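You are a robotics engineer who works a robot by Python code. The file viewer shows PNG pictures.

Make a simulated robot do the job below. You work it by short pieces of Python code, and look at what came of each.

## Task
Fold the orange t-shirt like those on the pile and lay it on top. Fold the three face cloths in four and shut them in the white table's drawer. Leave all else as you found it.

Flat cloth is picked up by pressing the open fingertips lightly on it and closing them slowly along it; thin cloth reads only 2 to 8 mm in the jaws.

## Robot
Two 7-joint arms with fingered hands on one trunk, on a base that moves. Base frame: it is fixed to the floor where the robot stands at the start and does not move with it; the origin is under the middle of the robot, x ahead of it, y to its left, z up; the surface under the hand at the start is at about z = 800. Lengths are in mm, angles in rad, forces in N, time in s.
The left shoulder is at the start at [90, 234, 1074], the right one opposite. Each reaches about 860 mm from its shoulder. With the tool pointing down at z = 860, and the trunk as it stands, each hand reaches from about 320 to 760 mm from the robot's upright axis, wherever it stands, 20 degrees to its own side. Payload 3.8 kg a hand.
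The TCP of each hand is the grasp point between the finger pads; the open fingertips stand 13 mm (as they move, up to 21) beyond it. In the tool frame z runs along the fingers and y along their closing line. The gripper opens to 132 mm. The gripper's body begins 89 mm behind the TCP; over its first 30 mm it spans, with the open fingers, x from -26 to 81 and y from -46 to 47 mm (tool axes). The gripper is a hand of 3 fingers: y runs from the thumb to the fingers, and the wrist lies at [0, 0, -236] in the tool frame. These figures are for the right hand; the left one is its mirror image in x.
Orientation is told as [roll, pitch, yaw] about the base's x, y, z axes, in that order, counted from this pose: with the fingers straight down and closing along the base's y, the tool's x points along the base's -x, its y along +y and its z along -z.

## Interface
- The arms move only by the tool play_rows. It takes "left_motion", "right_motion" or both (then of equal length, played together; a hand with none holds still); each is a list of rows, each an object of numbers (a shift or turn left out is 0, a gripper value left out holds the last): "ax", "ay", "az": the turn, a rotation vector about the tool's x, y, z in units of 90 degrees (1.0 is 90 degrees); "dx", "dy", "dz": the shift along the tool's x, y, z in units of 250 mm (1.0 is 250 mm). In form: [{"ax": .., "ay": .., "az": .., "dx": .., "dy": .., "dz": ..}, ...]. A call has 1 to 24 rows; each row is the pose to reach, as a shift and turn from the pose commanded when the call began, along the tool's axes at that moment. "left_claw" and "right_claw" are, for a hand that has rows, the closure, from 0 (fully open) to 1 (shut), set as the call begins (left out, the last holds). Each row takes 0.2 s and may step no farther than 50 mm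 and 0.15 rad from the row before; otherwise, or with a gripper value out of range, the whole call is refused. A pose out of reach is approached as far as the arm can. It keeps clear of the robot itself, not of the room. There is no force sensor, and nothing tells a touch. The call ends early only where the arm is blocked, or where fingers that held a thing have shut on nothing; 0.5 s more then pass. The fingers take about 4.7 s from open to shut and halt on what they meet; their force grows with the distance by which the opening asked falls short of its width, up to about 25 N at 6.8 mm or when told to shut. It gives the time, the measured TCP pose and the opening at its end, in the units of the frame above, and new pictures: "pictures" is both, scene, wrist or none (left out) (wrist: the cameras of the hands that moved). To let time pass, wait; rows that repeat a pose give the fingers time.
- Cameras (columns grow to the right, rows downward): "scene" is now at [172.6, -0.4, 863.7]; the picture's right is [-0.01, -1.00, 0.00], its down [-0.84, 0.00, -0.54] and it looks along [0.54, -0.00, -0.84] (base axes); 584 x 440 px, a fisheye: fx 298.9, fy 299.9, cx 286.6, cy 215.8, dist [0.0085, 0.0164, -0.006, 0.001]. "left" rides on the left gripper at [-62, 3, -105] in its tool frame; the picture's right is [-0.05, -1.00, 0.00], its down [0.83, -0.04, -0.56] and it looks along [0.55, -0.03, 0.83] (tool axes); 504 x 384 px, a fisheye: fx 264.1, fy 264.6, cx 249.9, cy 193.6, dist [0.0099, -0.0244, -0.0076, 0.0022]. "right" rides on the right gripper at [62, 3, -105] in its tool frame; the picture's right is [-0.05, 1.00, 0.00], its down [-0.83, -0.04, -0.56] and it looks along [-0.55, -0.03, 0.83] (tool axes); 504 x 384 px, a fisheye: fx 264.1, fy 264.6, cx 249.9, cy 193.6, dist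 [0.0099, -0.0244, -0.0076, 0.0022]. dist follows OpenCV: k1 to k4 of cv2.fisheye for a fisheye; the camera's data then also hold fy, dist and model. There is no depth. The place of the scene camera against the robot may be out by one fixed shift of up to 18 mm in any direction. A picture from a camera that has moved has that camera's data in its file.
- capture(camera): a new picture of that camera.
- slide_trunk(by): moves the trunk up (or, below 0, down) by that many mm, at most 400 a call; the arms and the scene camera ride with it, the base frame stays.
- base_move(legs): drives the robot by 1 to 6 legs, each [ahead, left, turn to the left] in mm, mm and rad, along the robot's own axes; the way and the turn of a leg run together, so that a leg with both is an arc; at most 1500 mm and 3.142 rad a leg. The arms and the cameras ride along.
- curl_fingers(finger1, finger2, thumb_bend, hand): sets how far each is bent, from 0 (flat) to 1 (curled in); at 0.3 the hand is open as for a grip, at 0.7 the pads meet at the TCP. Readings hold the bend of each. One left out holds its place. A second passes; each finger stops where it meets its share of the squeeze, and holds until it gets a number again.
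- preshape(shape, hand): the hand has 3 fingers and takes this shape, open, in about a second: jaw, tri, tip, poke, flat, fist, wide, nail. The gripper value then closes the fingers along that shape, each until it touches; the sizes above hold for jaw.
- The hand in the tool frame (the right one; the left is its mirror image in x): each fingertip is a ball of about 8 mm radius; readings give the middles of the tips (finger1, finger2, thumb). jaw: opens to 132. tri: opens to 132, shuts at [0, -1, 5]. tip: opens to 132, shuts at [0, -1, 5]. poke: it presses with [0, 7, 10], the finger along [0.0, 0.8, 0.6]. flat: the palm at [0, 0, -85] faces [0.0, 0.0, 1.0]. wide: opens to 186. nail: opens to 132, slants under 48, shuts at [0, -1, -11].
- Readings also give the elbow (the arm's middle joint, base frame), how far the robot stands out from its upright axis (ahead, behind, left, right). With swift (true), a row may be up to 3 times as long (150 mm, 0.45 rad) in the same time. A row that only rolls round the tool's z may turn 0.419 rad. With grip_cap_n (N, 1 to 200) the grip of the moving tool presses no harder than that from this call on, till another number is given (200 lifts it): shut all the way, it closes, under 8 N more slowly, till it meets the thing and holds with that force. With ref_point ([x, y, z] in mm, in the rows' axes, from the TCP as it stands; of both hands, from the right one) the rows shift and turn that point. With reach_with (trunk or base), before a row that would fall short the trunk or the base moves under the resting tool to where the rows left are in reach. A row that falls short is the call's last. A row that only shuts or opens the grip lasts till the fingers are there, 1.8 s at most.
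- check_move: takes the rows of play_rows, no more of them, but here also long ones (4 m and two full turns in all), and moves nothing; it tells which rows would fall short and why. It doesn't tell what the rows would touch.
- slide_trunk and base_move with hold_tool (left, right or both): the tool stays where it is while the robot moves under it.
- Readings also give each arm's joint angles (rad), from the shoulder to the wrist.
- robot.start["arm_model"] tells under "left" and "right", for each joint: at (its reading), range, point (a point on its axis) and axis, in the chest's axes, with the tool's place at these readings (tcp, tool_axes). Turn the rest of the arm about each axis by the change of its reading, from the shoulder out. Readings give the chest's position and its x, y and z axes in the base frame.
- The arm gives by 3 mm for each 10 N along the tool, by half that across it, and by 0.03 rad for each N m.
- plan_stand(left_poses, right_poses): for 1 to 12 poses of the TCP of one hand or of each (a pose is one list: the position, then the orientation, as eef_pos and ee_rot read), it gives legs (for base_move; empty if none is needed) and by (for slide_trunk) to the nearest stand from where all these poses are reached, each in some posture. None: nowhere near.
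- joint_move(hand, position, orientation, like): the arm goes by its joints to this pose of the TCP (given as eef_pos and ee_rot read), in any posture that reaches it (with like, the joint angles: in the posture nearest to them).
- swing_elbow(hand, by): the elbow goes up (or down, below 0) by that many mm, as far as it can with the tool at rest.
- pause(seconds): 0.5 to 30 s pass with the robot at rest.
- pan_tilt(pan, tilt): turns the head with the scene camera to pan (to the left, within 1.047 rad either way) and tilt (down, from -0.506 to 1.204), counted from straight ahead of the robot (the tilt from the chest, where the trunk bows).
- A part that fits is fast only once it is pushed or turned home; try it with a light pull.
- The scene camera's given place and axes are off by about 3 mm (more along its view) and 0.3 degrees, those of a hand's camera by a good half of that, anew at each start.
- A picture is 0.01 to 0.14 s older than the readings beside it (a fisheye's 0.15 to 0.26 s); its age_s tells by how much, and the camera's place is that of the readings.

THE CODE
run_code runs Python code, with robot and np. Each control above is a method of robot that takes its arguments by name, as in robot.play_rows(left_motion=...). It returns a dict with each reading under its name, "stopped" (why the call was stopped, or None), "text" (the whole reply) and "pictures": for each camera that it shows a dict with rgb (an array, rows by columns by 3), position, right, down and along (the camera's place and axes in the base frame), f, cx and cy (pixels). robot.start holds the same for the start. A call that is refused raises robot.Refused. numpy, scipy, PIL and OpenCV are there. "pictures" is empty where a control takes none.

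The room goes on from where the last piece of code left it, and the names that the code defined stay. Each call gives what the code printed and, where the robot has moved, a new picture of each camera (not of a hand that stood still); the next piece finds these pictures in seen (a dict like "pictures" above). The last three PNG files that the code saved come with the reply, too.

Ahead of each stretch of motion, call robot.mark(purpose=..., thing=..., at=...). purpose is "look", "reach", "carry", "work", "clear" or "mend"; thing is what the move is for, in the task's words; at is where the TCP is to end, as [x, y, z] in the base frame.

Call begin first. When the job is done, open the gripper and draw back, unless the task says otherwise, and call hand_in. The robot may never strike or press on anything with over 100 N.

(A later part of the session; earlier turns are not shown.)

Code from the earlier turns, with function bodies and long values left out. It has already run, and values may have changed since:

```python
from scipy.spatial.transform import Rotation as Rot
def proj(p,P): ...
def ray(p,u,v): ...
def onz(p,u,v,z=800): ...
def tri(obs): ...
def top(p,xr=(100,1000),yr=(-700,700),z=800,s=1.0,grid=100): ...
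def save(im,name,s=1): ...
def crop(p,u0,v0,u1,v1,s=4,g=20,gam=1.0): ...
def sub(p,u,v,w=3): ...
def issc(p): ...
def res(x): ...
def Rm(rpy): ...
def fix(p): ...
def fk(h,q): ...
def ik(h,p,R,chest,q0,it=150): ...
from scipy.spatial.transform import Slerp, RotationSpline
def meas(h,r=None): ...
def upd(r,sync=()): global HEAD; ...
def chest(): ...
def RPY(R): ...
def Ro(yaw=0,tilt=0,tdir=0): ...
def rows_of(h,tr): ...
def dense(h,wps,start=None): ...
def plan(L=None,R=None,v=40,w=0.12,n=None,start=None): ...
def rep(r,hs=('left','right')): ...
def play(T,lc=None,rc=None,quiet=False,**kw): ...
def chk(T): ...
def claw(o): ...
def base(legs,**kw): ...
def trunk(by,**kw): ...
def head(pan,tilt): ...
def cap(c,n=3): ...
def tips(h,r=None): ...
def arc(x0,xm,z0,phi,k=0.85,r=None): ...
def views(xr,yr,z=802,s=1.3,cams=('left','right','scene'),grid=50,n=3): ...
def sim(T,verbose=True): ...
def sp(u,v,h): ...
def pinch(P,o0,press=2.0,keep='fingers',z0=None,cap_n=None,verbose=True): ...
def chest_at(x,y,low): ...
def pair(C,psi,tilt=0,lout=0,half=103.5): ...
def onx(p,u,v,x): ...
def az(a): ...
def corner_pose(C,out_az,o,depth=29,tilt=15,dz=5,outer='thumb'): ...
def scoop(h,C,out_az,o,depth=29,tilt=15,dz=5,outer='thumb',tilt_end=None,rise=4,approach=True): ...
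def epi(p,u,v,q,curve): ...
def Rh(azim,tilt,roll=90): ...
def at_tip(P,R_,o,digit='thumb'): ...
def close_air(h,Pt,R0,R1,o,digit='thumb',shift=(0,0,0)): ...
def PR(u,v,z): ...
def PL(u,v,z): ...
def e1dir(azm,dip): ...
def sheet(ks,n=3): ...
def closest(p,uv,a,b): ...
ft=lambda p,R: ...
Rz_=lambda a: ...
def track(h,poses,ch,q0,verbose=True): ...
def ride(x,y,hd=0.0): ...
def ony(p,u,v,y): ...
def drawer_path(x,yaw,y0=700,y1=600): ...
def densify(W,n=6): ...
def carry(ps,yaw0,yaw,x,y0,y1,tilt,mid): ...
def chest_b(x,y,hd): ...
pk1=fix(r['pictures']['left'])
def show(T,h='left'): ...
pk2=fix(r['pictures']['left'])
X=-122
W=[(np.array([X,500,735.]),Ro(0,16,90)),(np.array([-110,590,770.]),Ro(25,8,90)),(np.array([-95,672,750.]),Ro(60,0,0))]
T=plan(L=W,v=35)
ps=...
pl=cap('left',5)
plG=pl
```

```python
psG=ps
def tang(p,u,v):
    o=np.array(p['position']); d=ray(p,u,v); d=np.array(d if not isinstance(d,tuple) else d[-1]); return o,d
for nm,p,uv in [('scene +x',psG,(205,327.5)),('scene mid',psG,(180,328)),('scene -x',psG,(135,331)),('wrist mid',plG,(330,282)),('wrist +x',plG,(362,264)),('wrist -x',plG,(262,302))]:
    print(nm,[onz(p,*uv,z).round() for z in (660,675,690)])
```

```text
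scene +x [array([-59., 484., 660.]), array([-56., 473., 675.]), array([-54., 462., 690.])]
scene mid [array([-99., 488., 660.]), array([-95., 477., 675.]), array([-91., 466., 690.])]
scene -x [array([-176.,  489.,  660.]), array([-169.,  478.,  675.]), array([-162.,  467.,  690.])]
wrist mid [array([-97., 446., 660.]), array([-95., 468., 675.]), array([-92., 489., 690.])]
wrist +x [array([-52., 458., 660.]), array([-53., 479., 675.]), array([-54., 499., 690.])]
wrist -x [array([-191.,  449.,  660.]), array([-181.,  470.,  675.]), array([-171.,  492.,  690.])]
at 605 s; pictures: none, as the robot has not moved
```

```python
X=-124
Rg=Ro(0,6,90)
Wa=[(np.array([-112,590,765.]),Ro(25,4,90)),(np.array([X,490,730.]),Rg),(np.array([X,481,700.]),Rg)]
Wg=[(np.array([X,481,672.]),Rg),(np.array([X,498,672.]),Rg)]
Wu=[(np.array([X,535,750.]),Ro(0,0,90)),(np.array([X,555,815.]),Ro(0,8,-90)),(np.array([X,520,838.]),Ro(0,15,-90)),(np.array([X,468,828.]),Ro(0,20,-90))]
Wd=[(np.array([X,y,z],float),Ro(0,t,-90)) for y,z,t in [(482,800,22),(530,786,22),(590,760,21),(640,722,18),(672,685,14),(685,664,12)]]
T=plan(L=Wa+Wg+Wu+Wd,v=35); print(len(T['left']),sim(T)); chk(T); show(T)
```

```text
left err 0.3 margins [1.8  0.68 0.96 0.23 0.33 1.08 0.5 ] q4 1.07 2.28 elbow z 1115
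32 True
every row is in reach
left fingertips at the last pose, as now bent (base frame): [[-112.0, 710.0, 654.0], [-136.0, 710.0, 654.0], [-124.0, 657.0, 667.0]]
[-96. 670. 752.] 0.1 [ 0.85  1.59 -1.44  1.63 -1.51  0.81 -0.88] [-291.  570. 1192.]
[-97. 665. 755.] 0.1 [ 0.85  1.61 -1.45  1.66 -1.54  0.81 -0.9 ] [-294.  569. 1196.]
[-100.  656.  759.] 0.3 [ 0.85  1.63 -1.45  1.72 -1.58  0.8  -0.93] [-298.  567. 1201.]
[-103.  643.  762.] 0.0 [ 0.85  1.65 -1.46  1.79 -1.64  0.79 -0.96] [-303.  565. 1208.]
[-106.  628.  764.] 0.0 [ 0.85  1.68 -1.47  1.87 -1.72  0.79 -0.98] [-308.  564. 1213.]
[-108.  611.  765.] 0.0 [ 0.84  1.69 -1.48  1.94 -1.8   0.78 -0.99] [-312.  562. 1216.]
[-111.  593.  765.] 0.0 [ 0.83  1.71 -1.49  2.02 -1.89  0.78 -0.99] [-315.  560. 1219.]
[-115.  571.  763.] 0.0 [ 0.82  1.71 -1.5   2.1  -2.    0.79 -0.98] [-317.  560. 1219.]
[-119.  543.  757.] 0.0 [ 0.79  1.7  -1.51  2.18 -2.13  0.81 -0.93] [-317.  560. 1213.]
[-122.  514.  747.] 0.0 [ 0.76  1.66 -1.53  2.25 -2.28  0.85 -0.89] [-313.  562. 1200.]
[-124.  493.  733.] 0.0 [ 0.73  1.6  -1.55  2.28 -2.39  0.89 -0.89] [-308.  565. 1184.]
[-124.  482.  707.] 0.0 [ 0.69  1.52 -1.56  2.24 -2.48  0.9  -0.84] [-300.  566. 1158.]
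[-124.  481.  673.] 0.0 [ 0.65  1.44 -1.58  2.14 -2.53  0.87 -0.82] [-291.  565. 1131.]
[-124.  505.  675.] 0.1 [ 0.69  1.47 -1.59  2.08 -2.44  0.8  -0.92] [-292.  567. 1143.]
[-124.  520.  701.] 0.2 [ 0.75  1.56 -1.6   2.1  -2.27  0.75 -1.06] [-299.  567. 1172.]
[-124.  531.  738.] 0.2 [ 0.83  1.66 -1.6   2.13 -2.08  0.73 -1.23] [-310.  563. 1206.]
[-124.  543.  770.] 0.2 [ 0.9   1.75 -1.6   2.13 -1.83  0.74 -1.45] [-321.  557. 1231.]
[-124.  553.  802.] 0.1 [ 0.95  1.82 -1.58  2.09 -1.58  0.79 -1.67] [-331.  549. 1251.]
[-124.  548.  826.] 0.0 [ 0.98  1.86 -1.55  2.08 -1.39  0.85 -1.82] [-338.  543. 1262.]
[-124.  515.  838.] 0.0 [ 0.99  1.89 -1.55  2.14 -1.31  0.88 -1.84] [-342.  540. 1267.]
[-124.  477.  833.] 0.0 [ 0.98  1.87 -1.56  2.22 -1.33  0.84 -1.78] [-340.  541. 1264.]
[-124.  472.  815.] 0.0 [ 0.95  1.82 -1.59  2.17 -1.29  0.82 -1.83] [-332.  548. 1251.]
[-124.  494.  795.] 0.1 [ 0.93  1.76 -1.6   2.04 -1.21  0.82 -1.95] [-322.  555. 1237.]
[-124.  527.  787.] 0.0 [ 0.93  1.73 -1.59  1.91 -1.13  0.86 -2.07] [-316.  559. 1229.]
[-124.  557.  776.] 0.0 [ 0.92  1.69 -1.59  1.78 -1.08  0.89 -2.17] [-307.  563. 1218.]
[-124.  585.  763.] 0.0 [ 0.9   1.63 -1.58  1.64 -1.03  0.91 -2.26] [-297.  567. 1204.]
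[-124.  612.  746.] 0.0 [ 0.89  1.57 -1.58  1.51 -1.    0.92 -2.33] [-287.  571. 1188.]
[-124.  636.  726.] 0.1 [ 0.86  1.51 -1.58  1.38 -0.98  0.93 -2.39] [-275.  573. 1169.]
[-124.  658.  703.] 0.1 [ 0.84  1.44 -1.58  1.26 -0.98  0.91 -2.44] [-263.  574. 1149.]
[-124.  673.  684.] 0.1 [ 0.82  1.38 -1.57  1.17 -0.98  0.89 -2.47] [-254.  573. 1133.]
[-124.  681.  671.] 0.0 [ 0.81  1.34 -1.57  1.1  -0.98  0.87 -2.49] [-248.  572. 1121.]
[-124.  685.  664.] 0.2 [ 0.8   1.32 -1.57  1.07 -0.98  0.86 -2.5 ] [-245.  571. 1115.]
at 605 s; pictures: scene
```

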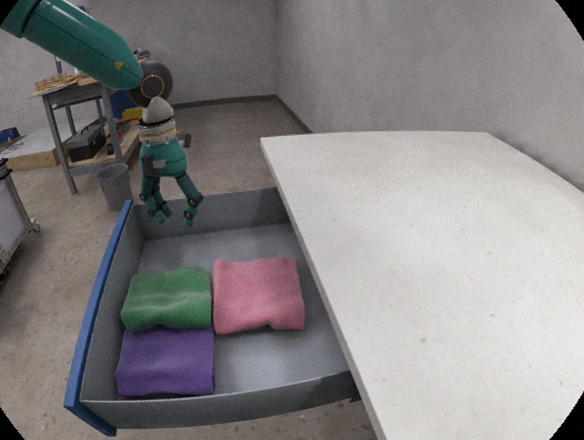

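```python
robot.mark(purpose='mend',thing='green face cloth',at=[X,480,673])
T=plan(L=[(np.array([-112,590,760.]),Ro(25,4,90)),(np.array([X,492,735.]),Rg),(np.array([X,480,704.]),Rg)],v=35)
r=play(T,lc=claw(44)); print(tips('left').round())
pl=cap('left'); ps=cap('scene')
save(pl['rgb'],'a.png',2); save(crop(ps,100,260,240,400,7,gam=0.8),'b.png')
```

```text
t=607.7 stopped=None
 left: [-123.   479.8  705.6] err [ 1.  -0.2  1.6] roterr [-0.1 -0.   0.2] open 43.4 q [ 0.69  1.52 -1.56  2.24 -2.48  0.9  -0.83] elbow [-298.0, 567.0, 1156.0]
[[-110.  509.  704.]
 [-135.  510.  703.]
 [-123.  449.  699.]]
at 608 s; pictures: scene, left, a.png, b.png
```

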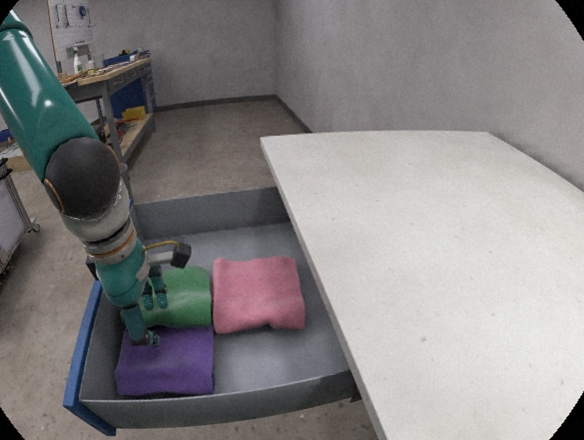

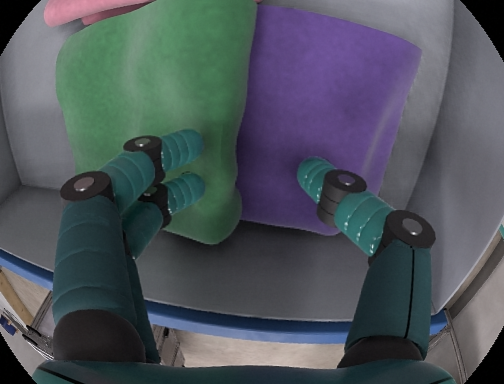

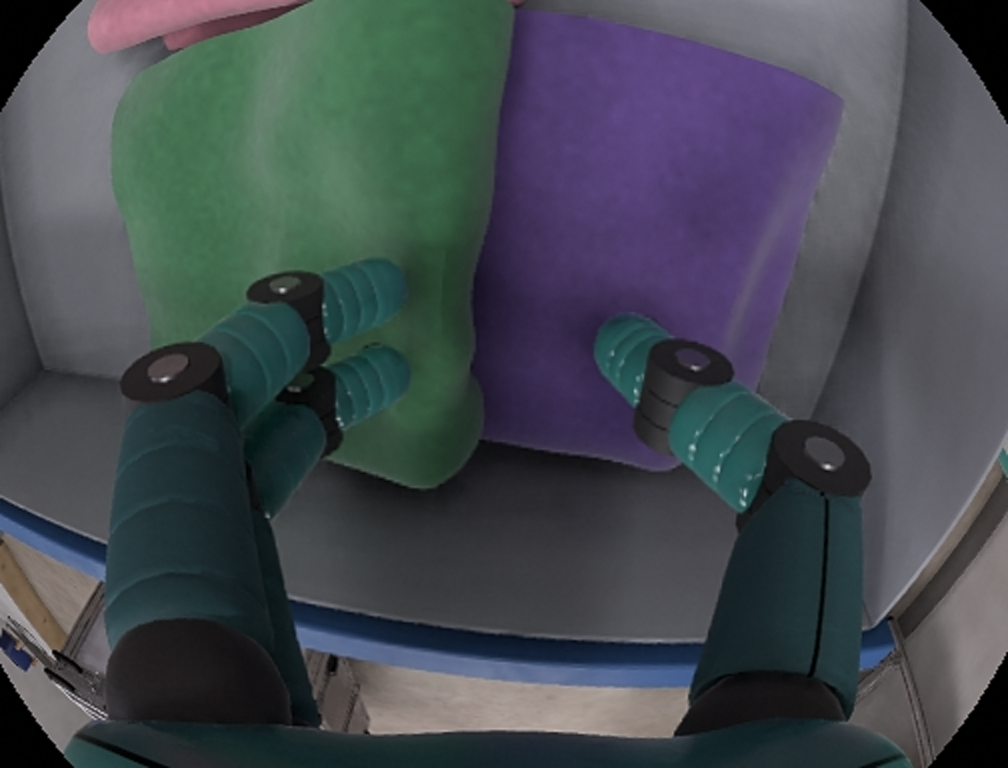

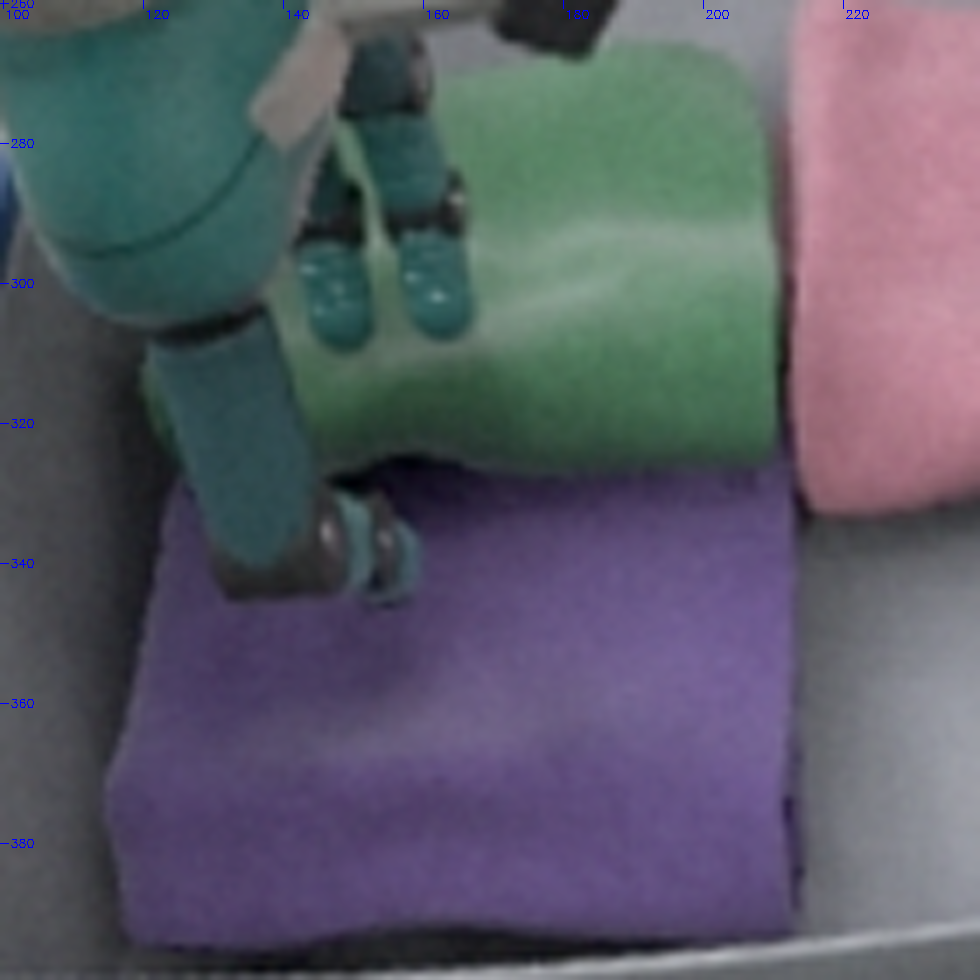

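```python
p0=np.array([X,485,672.])
r=play(plan(L=[(p0,Rg)],v=14)); print(tips('left').round())
e=meas('left')[0][2]-672
dz=max(0,e-3.0)
y=Rg[:,1]
tr=[(p0+[0,0,dz]+y*min(36,5.6*i)/2,Rg) for i in range(1,11)]
r=play({'left':tr},lc=1); print(tips('left').round(),r['left_fingertips'])
pl=cap('left'); ps=cap('scene')
save(pl['rgb'],'a.png',2); save(crop(ps,100,260,240,400,7,gam=0.8),'b.png')
```

```text
t=608.9 stopped=None
 left: [-123.4  483.8  675.6] err [ 0.6 -1.2  3.6] roterr [0.2 0.  0.2] open 43.4 q [ 0.65  1.45 -1.56  2.14 -2.52  0.87 -0.83] elbow [-292.0, 566.0, 1133.0]
[[-111.  513.  674.]
 [-136.  512.  673.]
 [-123.  453.  669.]]
t=611.2 stopped=None
 left: [-123.2  503.1  678.3] err [0.8   0.199 3.818] roterr [0.1 0.  0.2] open 0.0 q [ 0.67  1.48 -1.56  2.11 -2.46  0.83 -0.9 ] elbow [-293.9, 566.7, 1142.0]
[[-110.  512.  674.]
 [-135.  512.  674.]
 [-123.  497.  673.]] [[-13.1, 8.4, 5.6], [11.8, 8.0, 4.8], [-0.1, -6.4, 4.9]]
at 611 s; pictures: scene, left, a.png, b.png
```

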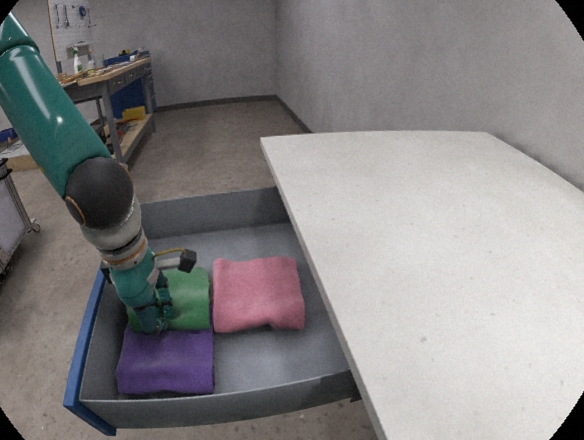

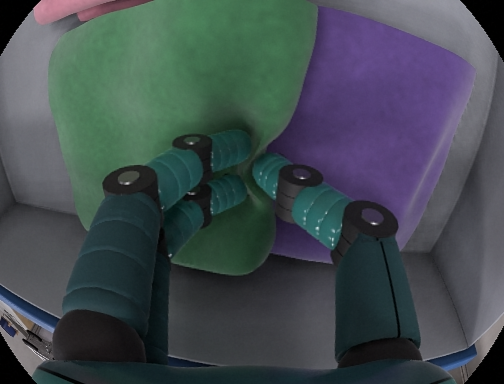

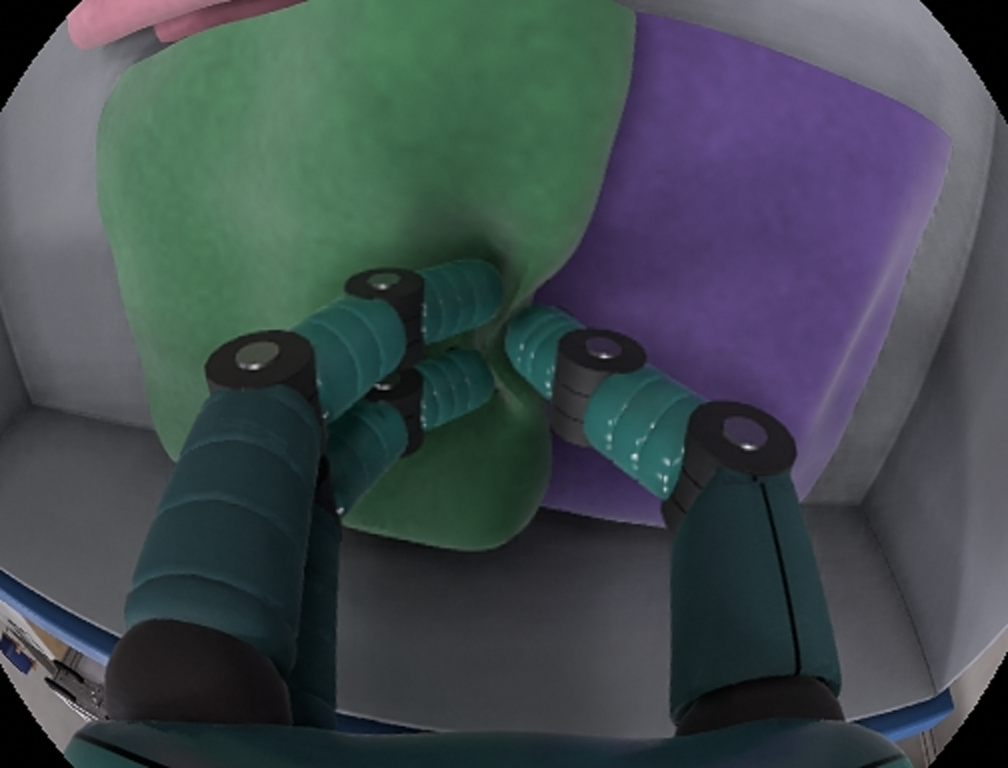

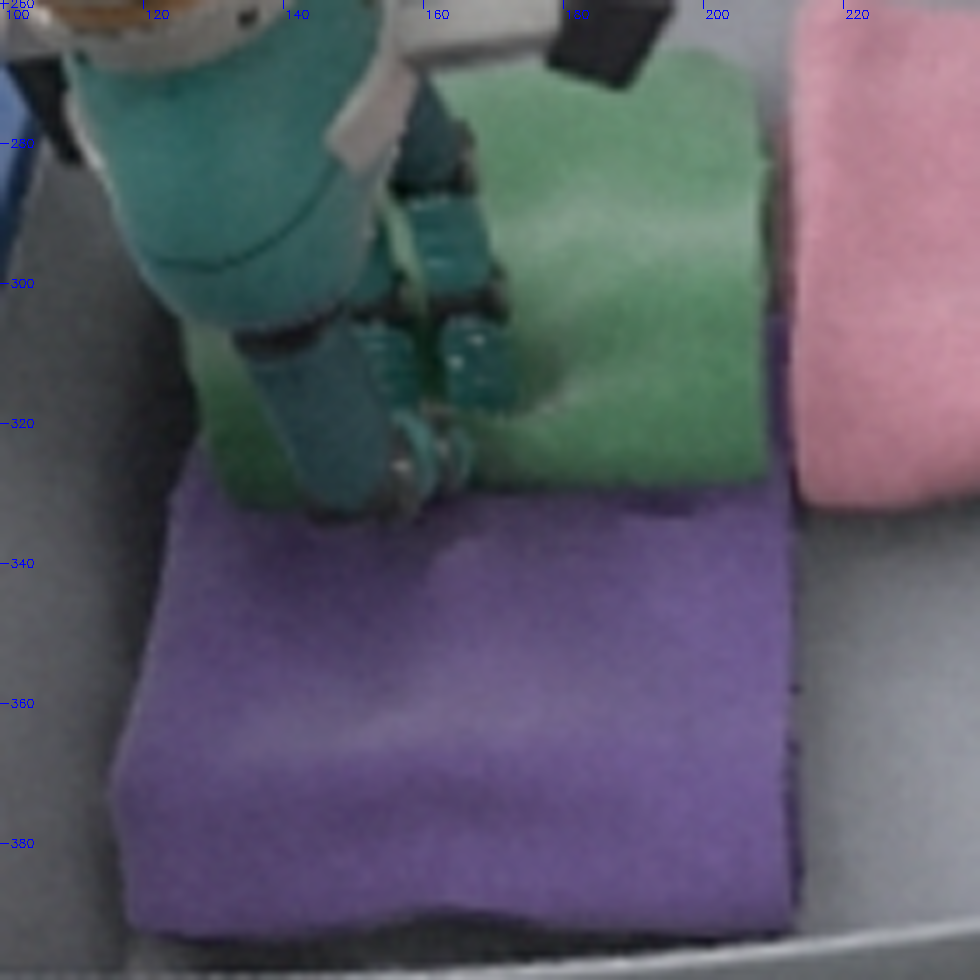

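```python
Rg2=Ro(0,12,90)
f0=np.array([X,512,674.])
tr=[]
path=[(512,677),(512,683),(513,690),(516,694),(521,695),(526,693),(529,688),(529,682),(529,676),(529,672),(529,671)]
sl=Slerp([0,1],Rot.from_matrix([Rg,Rg2]))
for i,(yy,zz) in enumerate(path):
    o=min(46,5.6*(i+1)); Rn=sl(min(1,(i+1)/6)).as_matrix()
    tr.append((at_tip([X,yy,zz],Rn,o,'fingers'),Rn))
r=play({'left':tr},lc=claw(46)); print(tips('left').round())
pl=cap('left'); save(pl['rgb'],'a.png',2)
```

```text
t=613.8 stopped=None
 left: [-123.8  496.7  672.4] err [ 0.2   -0.553  3.548] roterr [ 0.2 -0.1  0.2] open 45.1 q [ 0.61  1.42 -1.54  2.15 -2.65  0.98 -0.75] elbow [-293.1, 564.0, 1121.1]
[[-112.  528.  674.]
 [-135.  528.  674.]
 [-123.  466.  662.]]
at 614 s; pictures: scene, left, a.png
```

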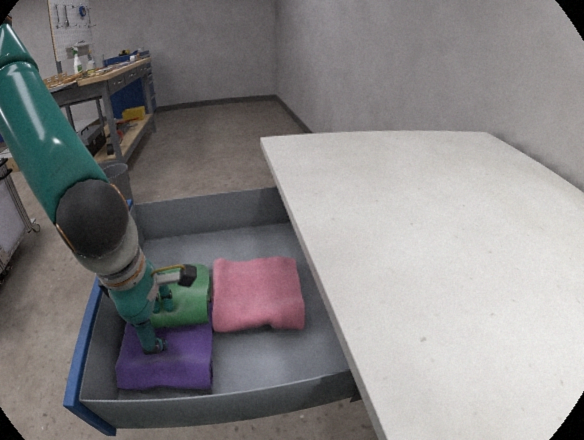

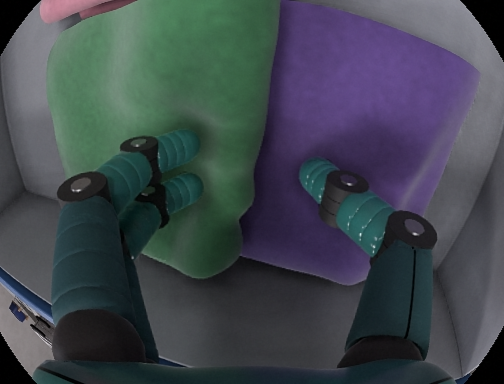

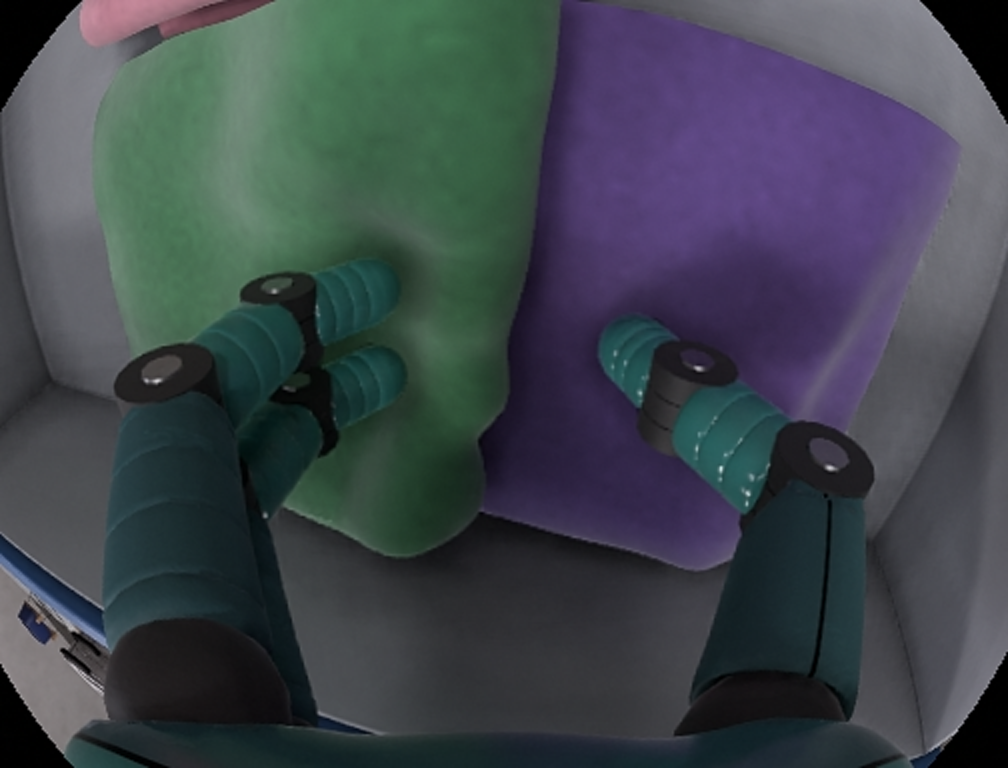

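```python
tr=[(at_tip([X,529,672],Rg2,max(6,46-5.6*i),'fingers'),Rg2) for i in range(1,11)]
r=play({'left':tr},lc=1); print(tips('left').round(),r['left_fingertips'])
pl=cap('left'); ps=cap('scene')
save(pl['rgb'],'a.png',2); save(crop(ps,100,260,240,400,7,gam=0.8),'b.png')
```

```text
t=616.3 stopped=None
 left: [-123.5  517.2  677.4] err [0.5   0.384 3.389] roterr [ 0.1 -0.1  0.2] open 6.7 q [ 0.64  1.45 -1.54  2.12 -2.6   0.92 -0.8 ] elbow [-295.1, 565.1, 1132.9]
[[-112.  528.  673.]
 [-136.  529.  674.]
 [-123.  503.  671.]] [[-12.0, 9.2, 6.1], [12.3, 10.7, 5.8], [-0.1, -15.1, 3.8]]
at 618 s; pictures: scene, left, a.png, b.png
```

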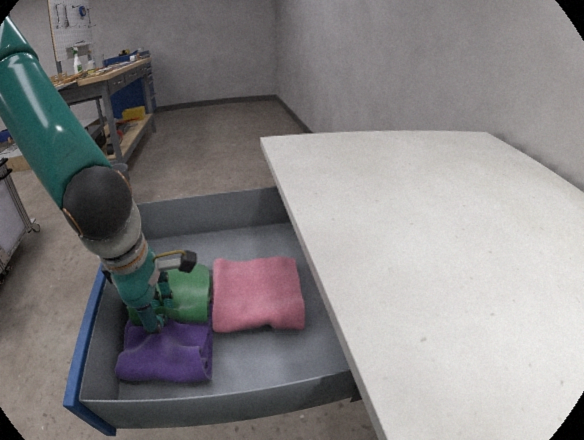

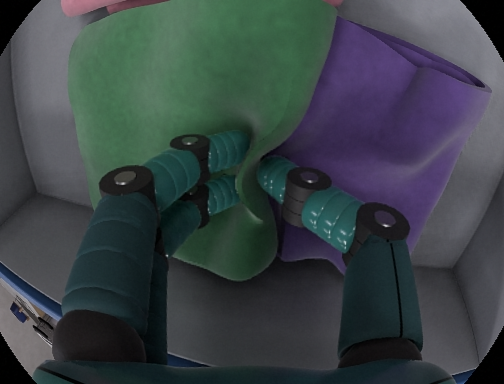

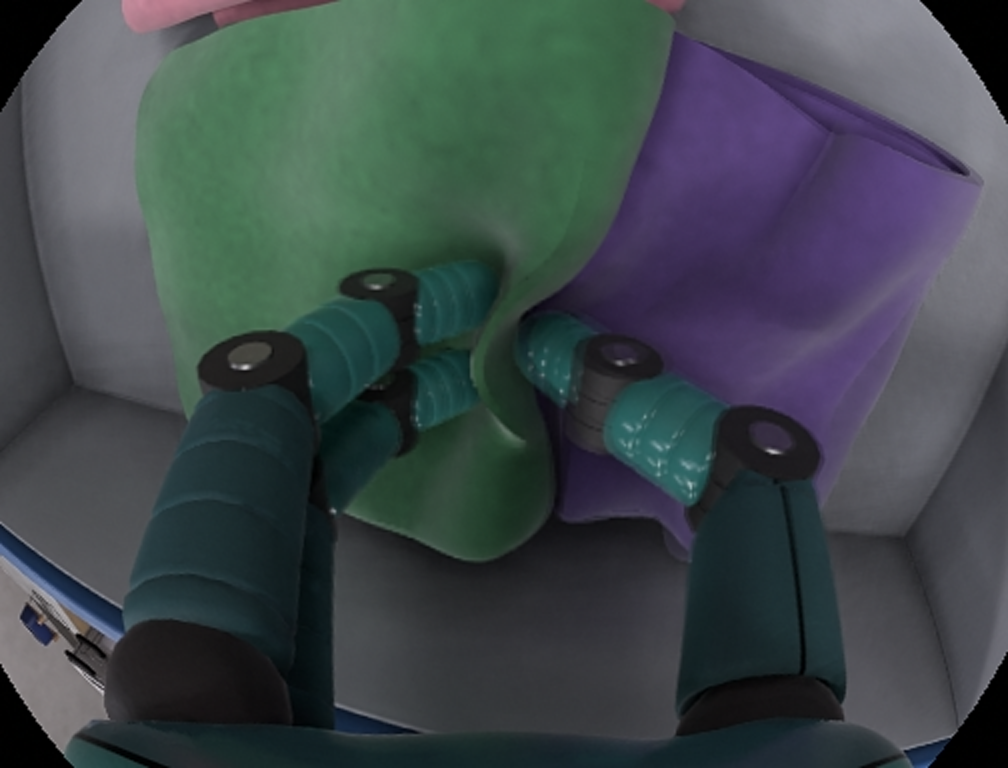

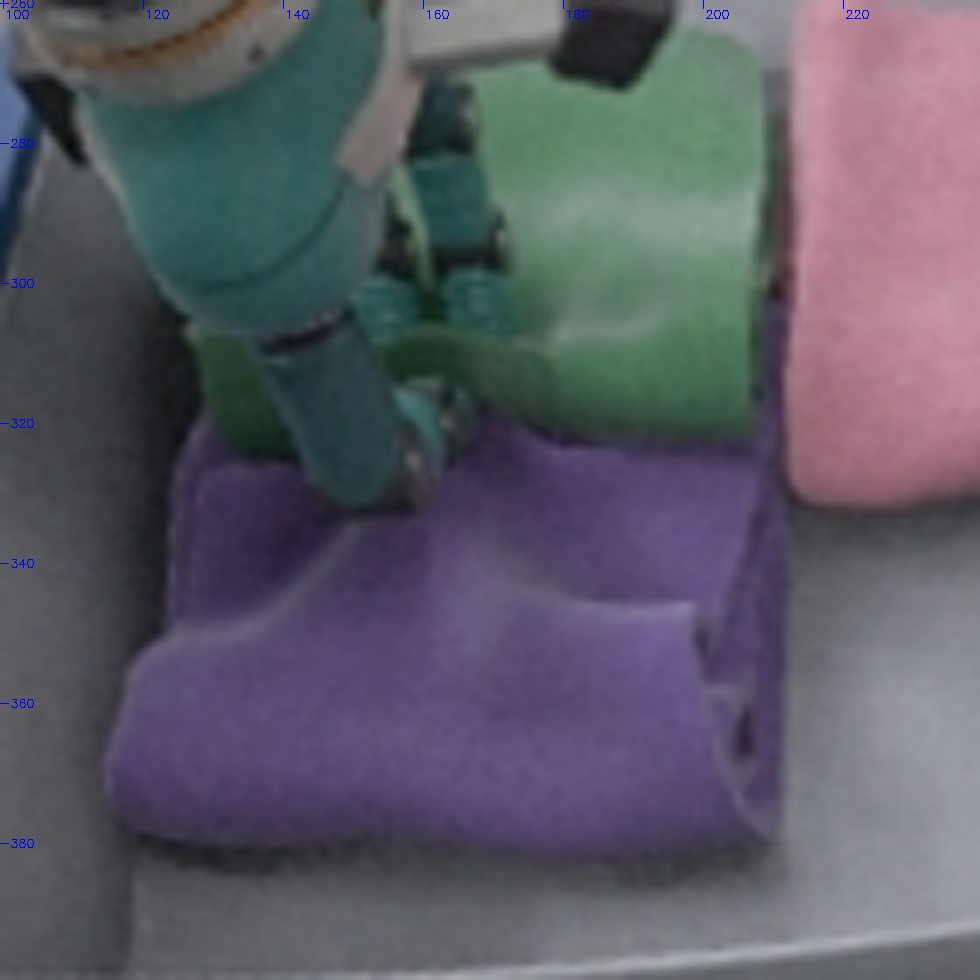

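```python
robot.mark(purpose='mend',thing='purple face cloth',at=[X,498,670])
tr=[(at_tip([X,529,672],Rg2,min(42,6+5.6*i),'fingers'),Rg2) for i in range(1,9)]
r=play({'left':tr},lc=claw(42)); print(tips('left').round(),r['left_fingertips'])
pl=cap('left'); ps=cap('scene')
save(pl['rgb'],'a.png',2); save(crop(ps,100,260,240,400,7,gam=0.8),'b.png')
```

```text
t=619.6 stopped=None
 left: [-123.8  500.8  673.1] err [0.2   1.591 2.832] roterr [ 0.4 -0.1  0.2] open 43.1 q [ 0.61  1.42 -1.53  2.14 -2.65  0.97 -0.76] elbow [-294.0, 564.0, 1122.0]
[[-112.  533.  674.]
 [-137.  532.  674.]
 [-124.  473.  663.]] [[-11.6, 31.9, 5.7], [13.2, 30.8, 6.3], [0.2, -29.8, 4.1]]
at 620 s; pictures: scene, left, a.png, b.png
```

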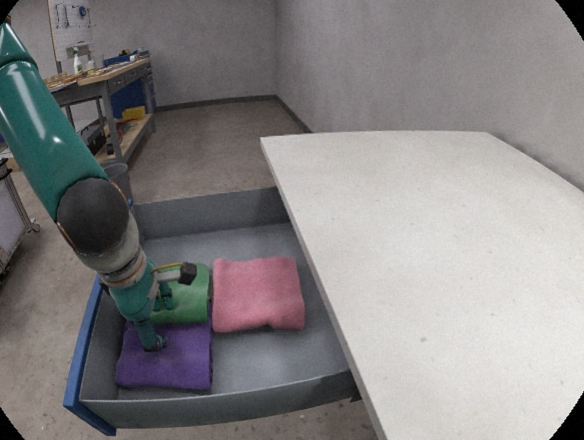

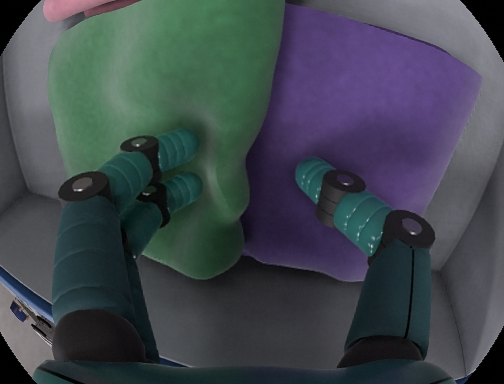

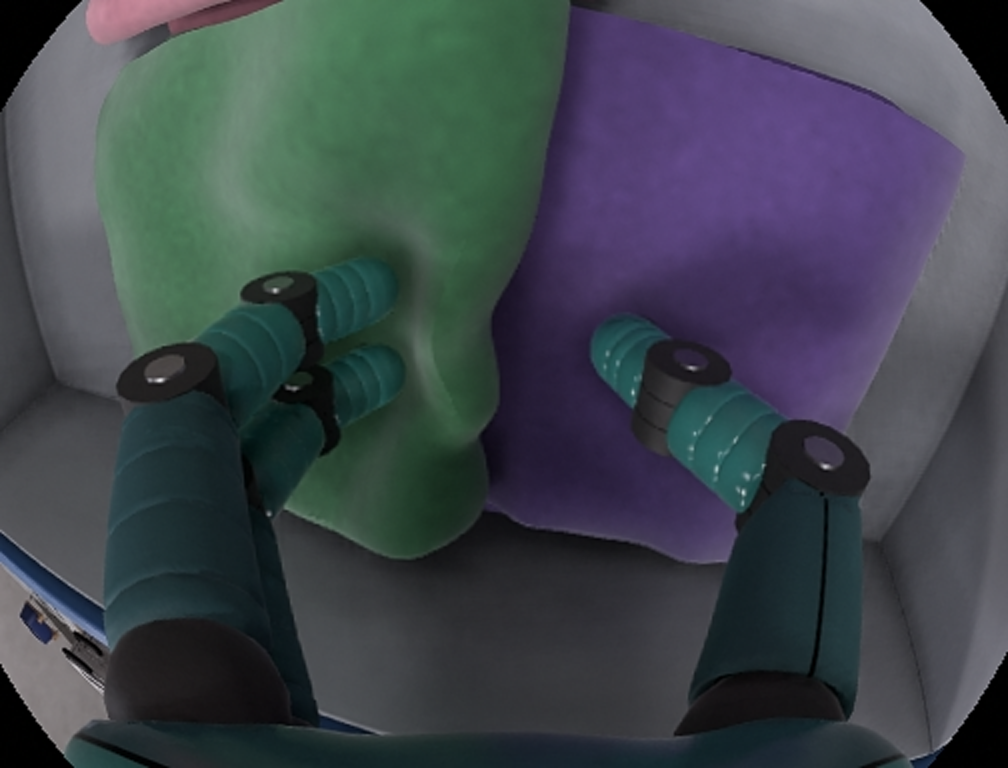

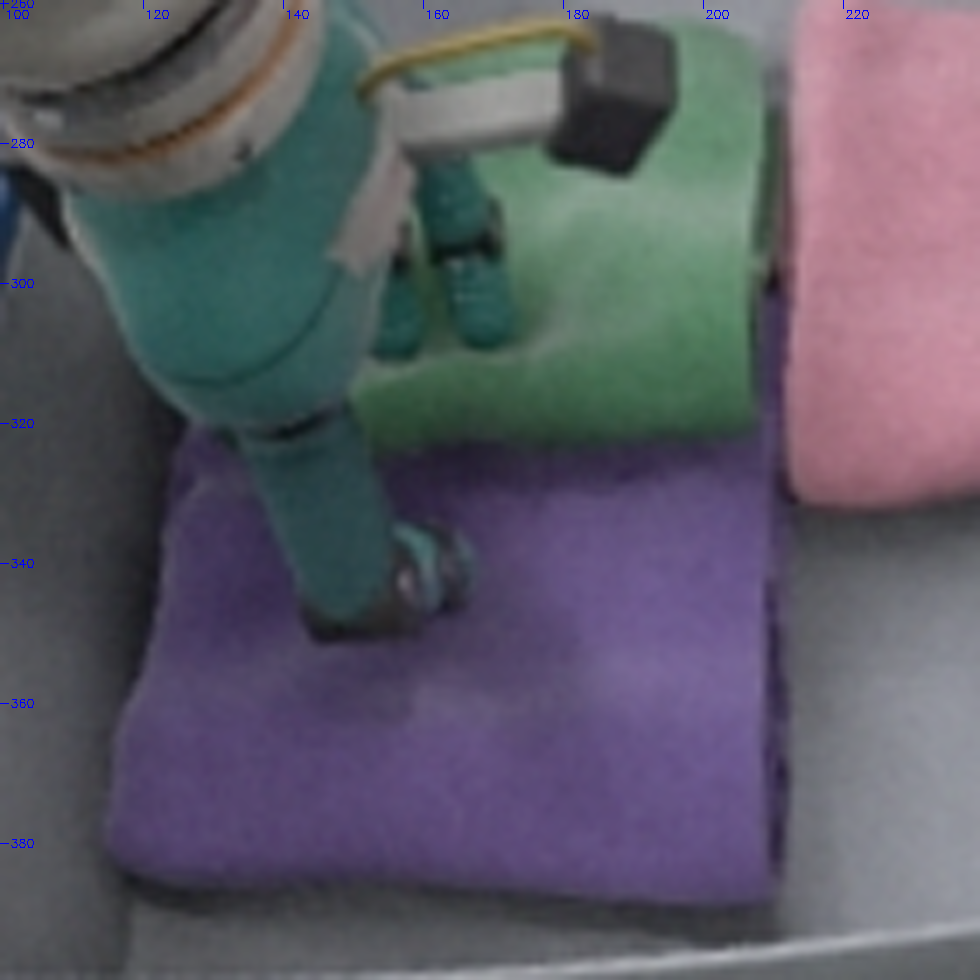

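```python
robot.mark(purpose='mend',thing='green face cloth',at=[X,520,677])
Rg3=Ro(0,4,90); sl=Slerp([0,1],Rot.from_matrix([Rg2,Rg3]))
tr=[(at_tip([X,531,672],sl(f).as_matrix(),42,'fingers'),sl(f).as_matrix()) for f in (0.3,0.7,1,1)]
r=play({'left':tr},quiet=True); print(tips('left').round())
tr=[(at_tip([X,531,672],Rg3,max(6,42-5.6*i),'fingers'),Rg3) for i in range(1,10)]
r=play({'left':tr},lc=1); print(tips('left').round(),r['left_fingertips'])
pl=cap('left'); ps=cap('scene')
save(pl['rgb'],'a.png',2); save(crop(ps,100,260,240,400,7,gam=0.8),'b.png')
```

```text
[[-112.  530.  674.]
 [-136.  531.  674.]
 [-124.  473.  671.]]
t=623.2 stopped=None
 left: [-123.3  519.9  678.3] err [0.7   0.686 2.613] roterr [ 0.4 -0.1  0.2] open 0.0 q [ 0.72  1.5  -1.6   2.05 -2.36  0.75 -0.99] elbow [-291.9, 567.9, 1152.0]
[[-112.  528.  674.]
 [-136.  529.  673.]
 [-123.  510.  673.]] [[-11.8, 7.6, 5.3], [12.3, 9.2, 5.6], [0.1, -10.7, 4.0]]
at 625 s; pictures: scene, left, a.png, b.png
```

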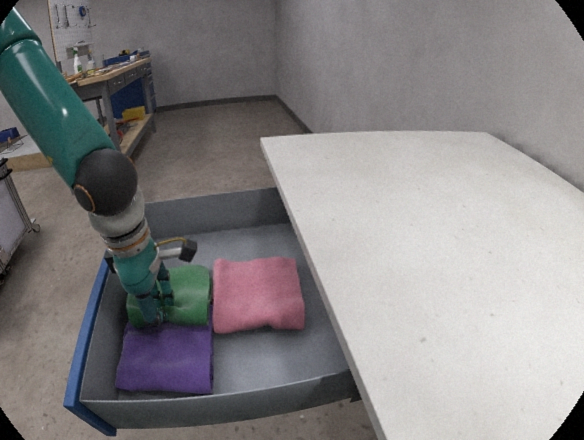

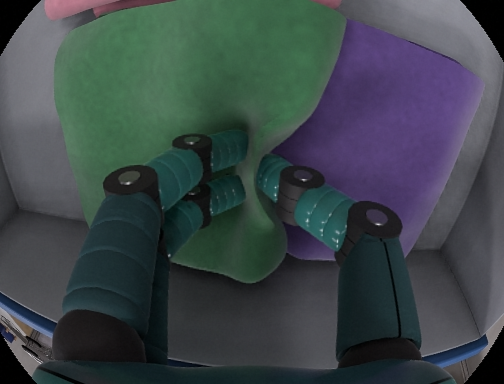

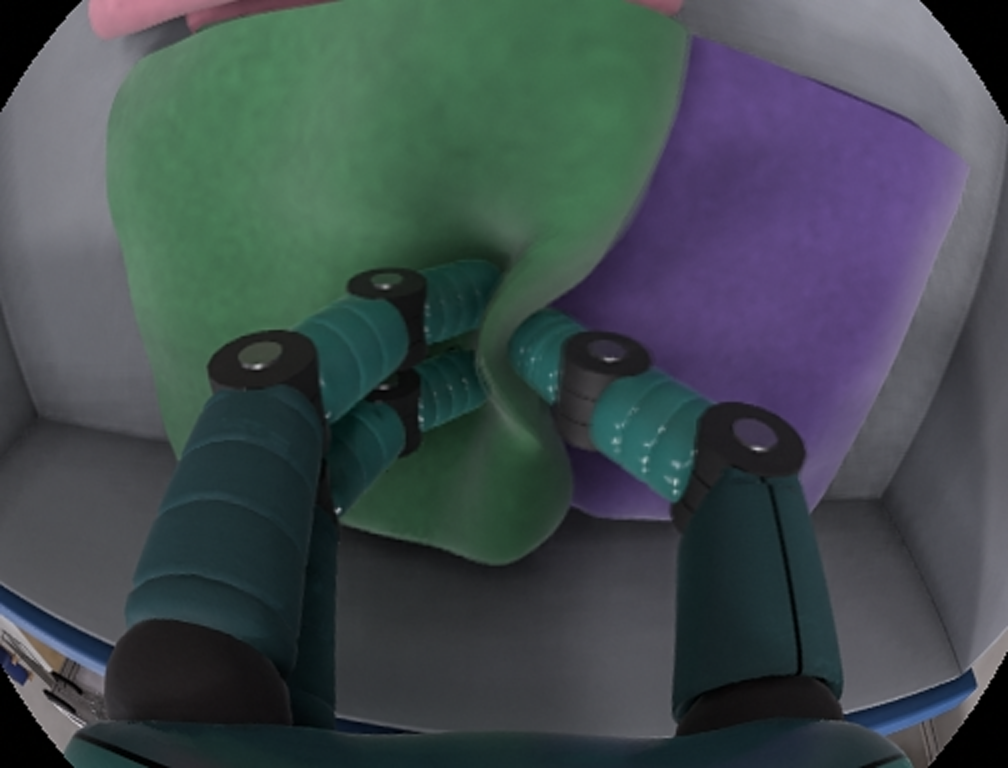

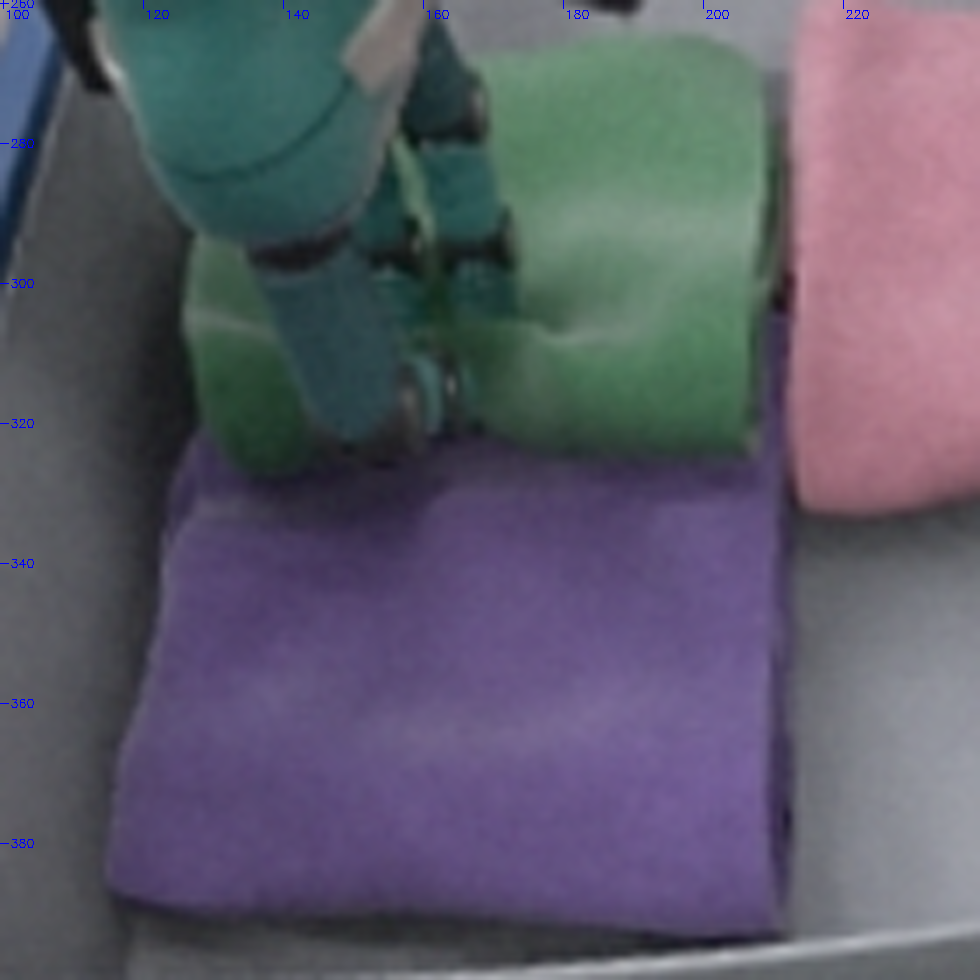

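```python
T=plan(L=[(np.array([X,540,725.]),Ro(0,2,90)),(np.array([X,562,775.]),Ro(0,4,-90))],v=18)
print(sim(T)); r=play(T); print(r['left_fingertips'])
pl=cap('left'); ps=cap('scene')
save(pl['rgb'],'a.png',2); save(crop(ps,90,200,260,400,5,gam=0.8),'b.png')
```

```text
left err 0.3 margins [1.88 0.81 0.95 0.42 0.53 1.27 1.39] q4 2.05 2.09 elbow z 1155
True
t=628.0 stopped=None
 left: [-123.8  562.4  776.4] err [0.2 0.4 1.4] roterr [-0.1 -0.   0.1] open 0.0 q [ 0.89  1.76 -1.56  2.05 -1.67  0.75 -1.62] elbow [-322.9, 556.0, 1235.0]
[[-11.8, 7.6, 5.3], [12.5, 8.1, 5.2], [0.3, -8.9, 4.1]]
at 630 s; pictures: scene, left, a.png, b.png
```

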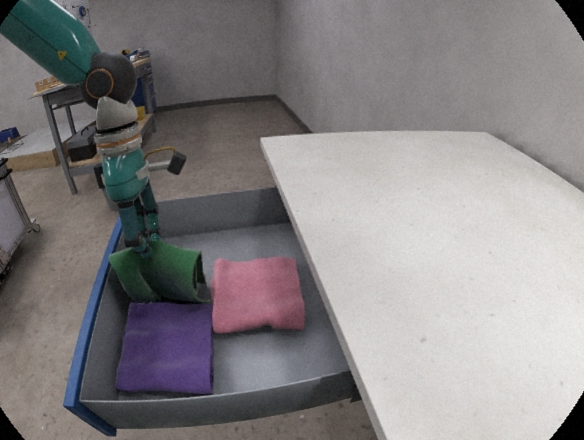

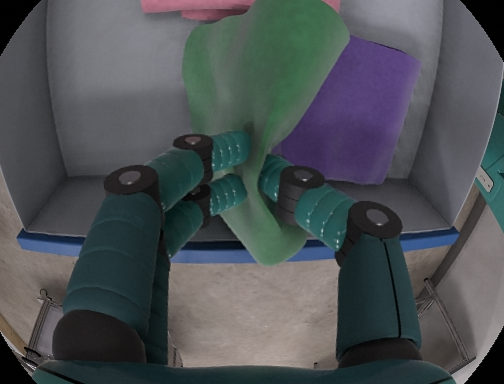

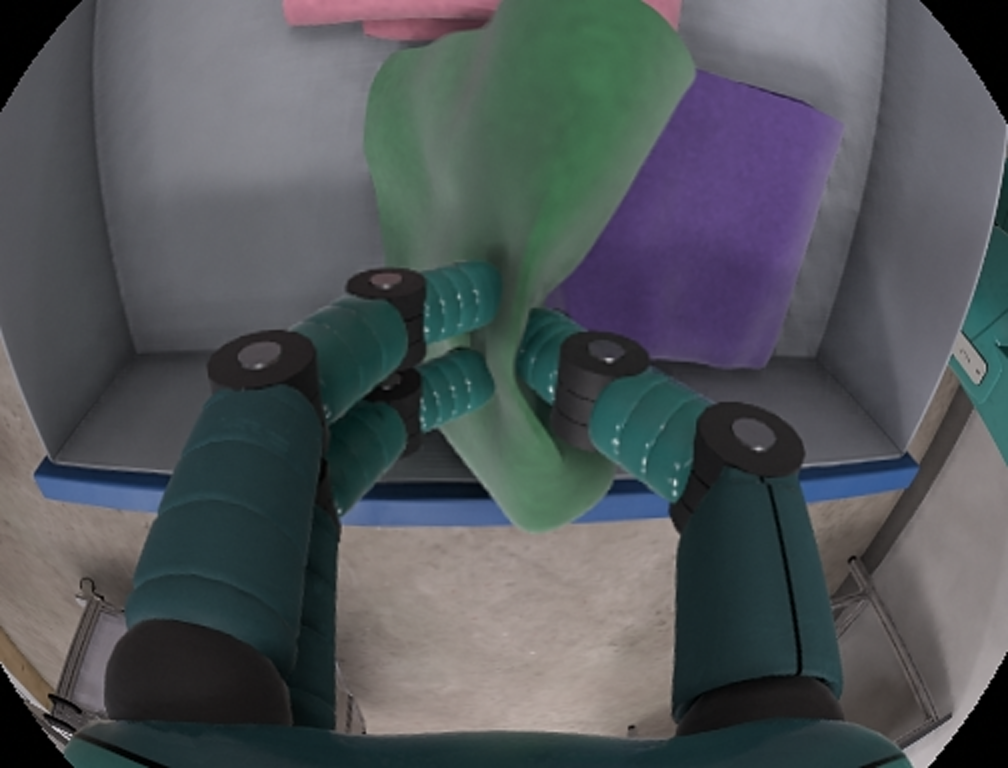

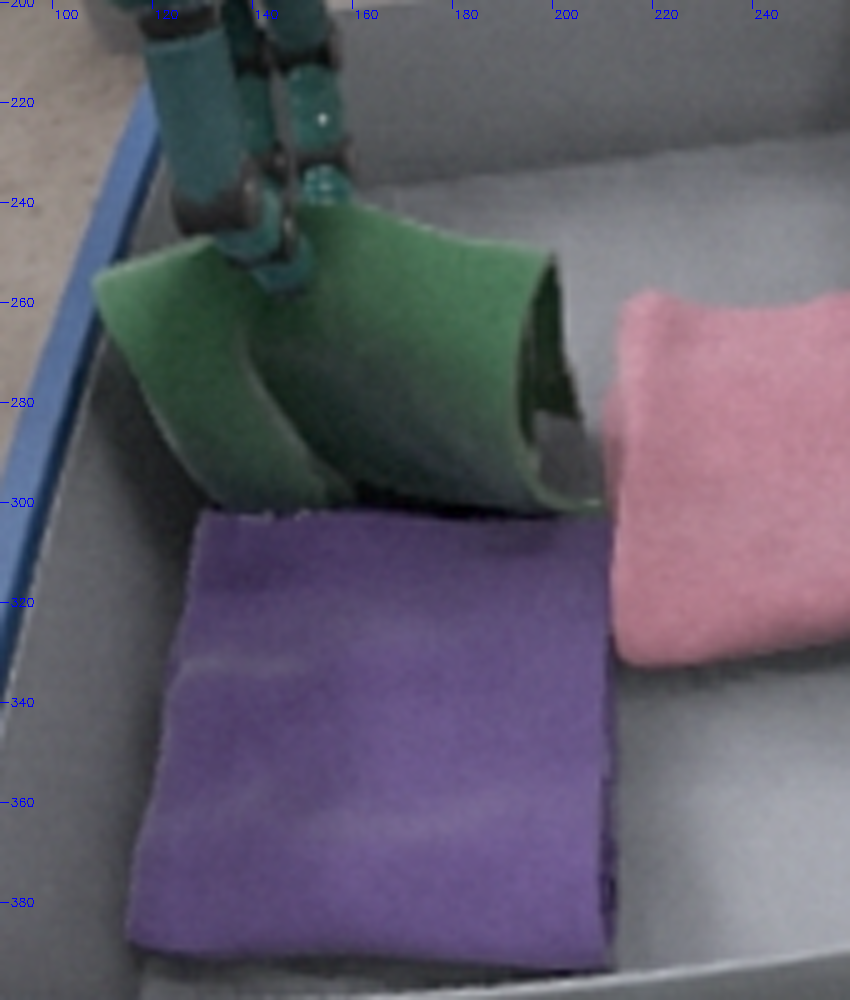

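```python
T=plan(L=[(np.array([X,560,828.]),Ro(0,10,-90)),(np.array([X+1,520,845.]),Ro(0,16,-90)),(np.array([X+2,478,836.]),Ro(0,20,-90))],v=22)
print(sim(T)); r=play(T); print(r['left_fingertips'])
pl=cap('left'); ps=cap('scene')
save(pl['rgb'],'a.png',2); save(crop(ps,60,200,260,400,5,gam=0.8),'b.png')
```

```text
left err 0.2 margins [1.99 0.67 1.01 0.32 1.23 1.1  1.12] q4 2.05 2.19 elbow z 1238
True
t=632.8 stopped=None
 left: [-121.5  477.4  837.9] err [ 0.5 -0.6  1.9] roterr [-0.2  0.2  0.1] open 0.0 q [ 0.92  1.87 -1.49  2.19 -1.26  0.87 -1.82] elbow [-339.8, 542.0, 1262.9]
[[-11.8, 7.6, 5.3], [12.5, 8.1, 5.2], [0.0, -9.9, 4.4]]
at 634 s; pictures: scene, left, a.png, b.png
```

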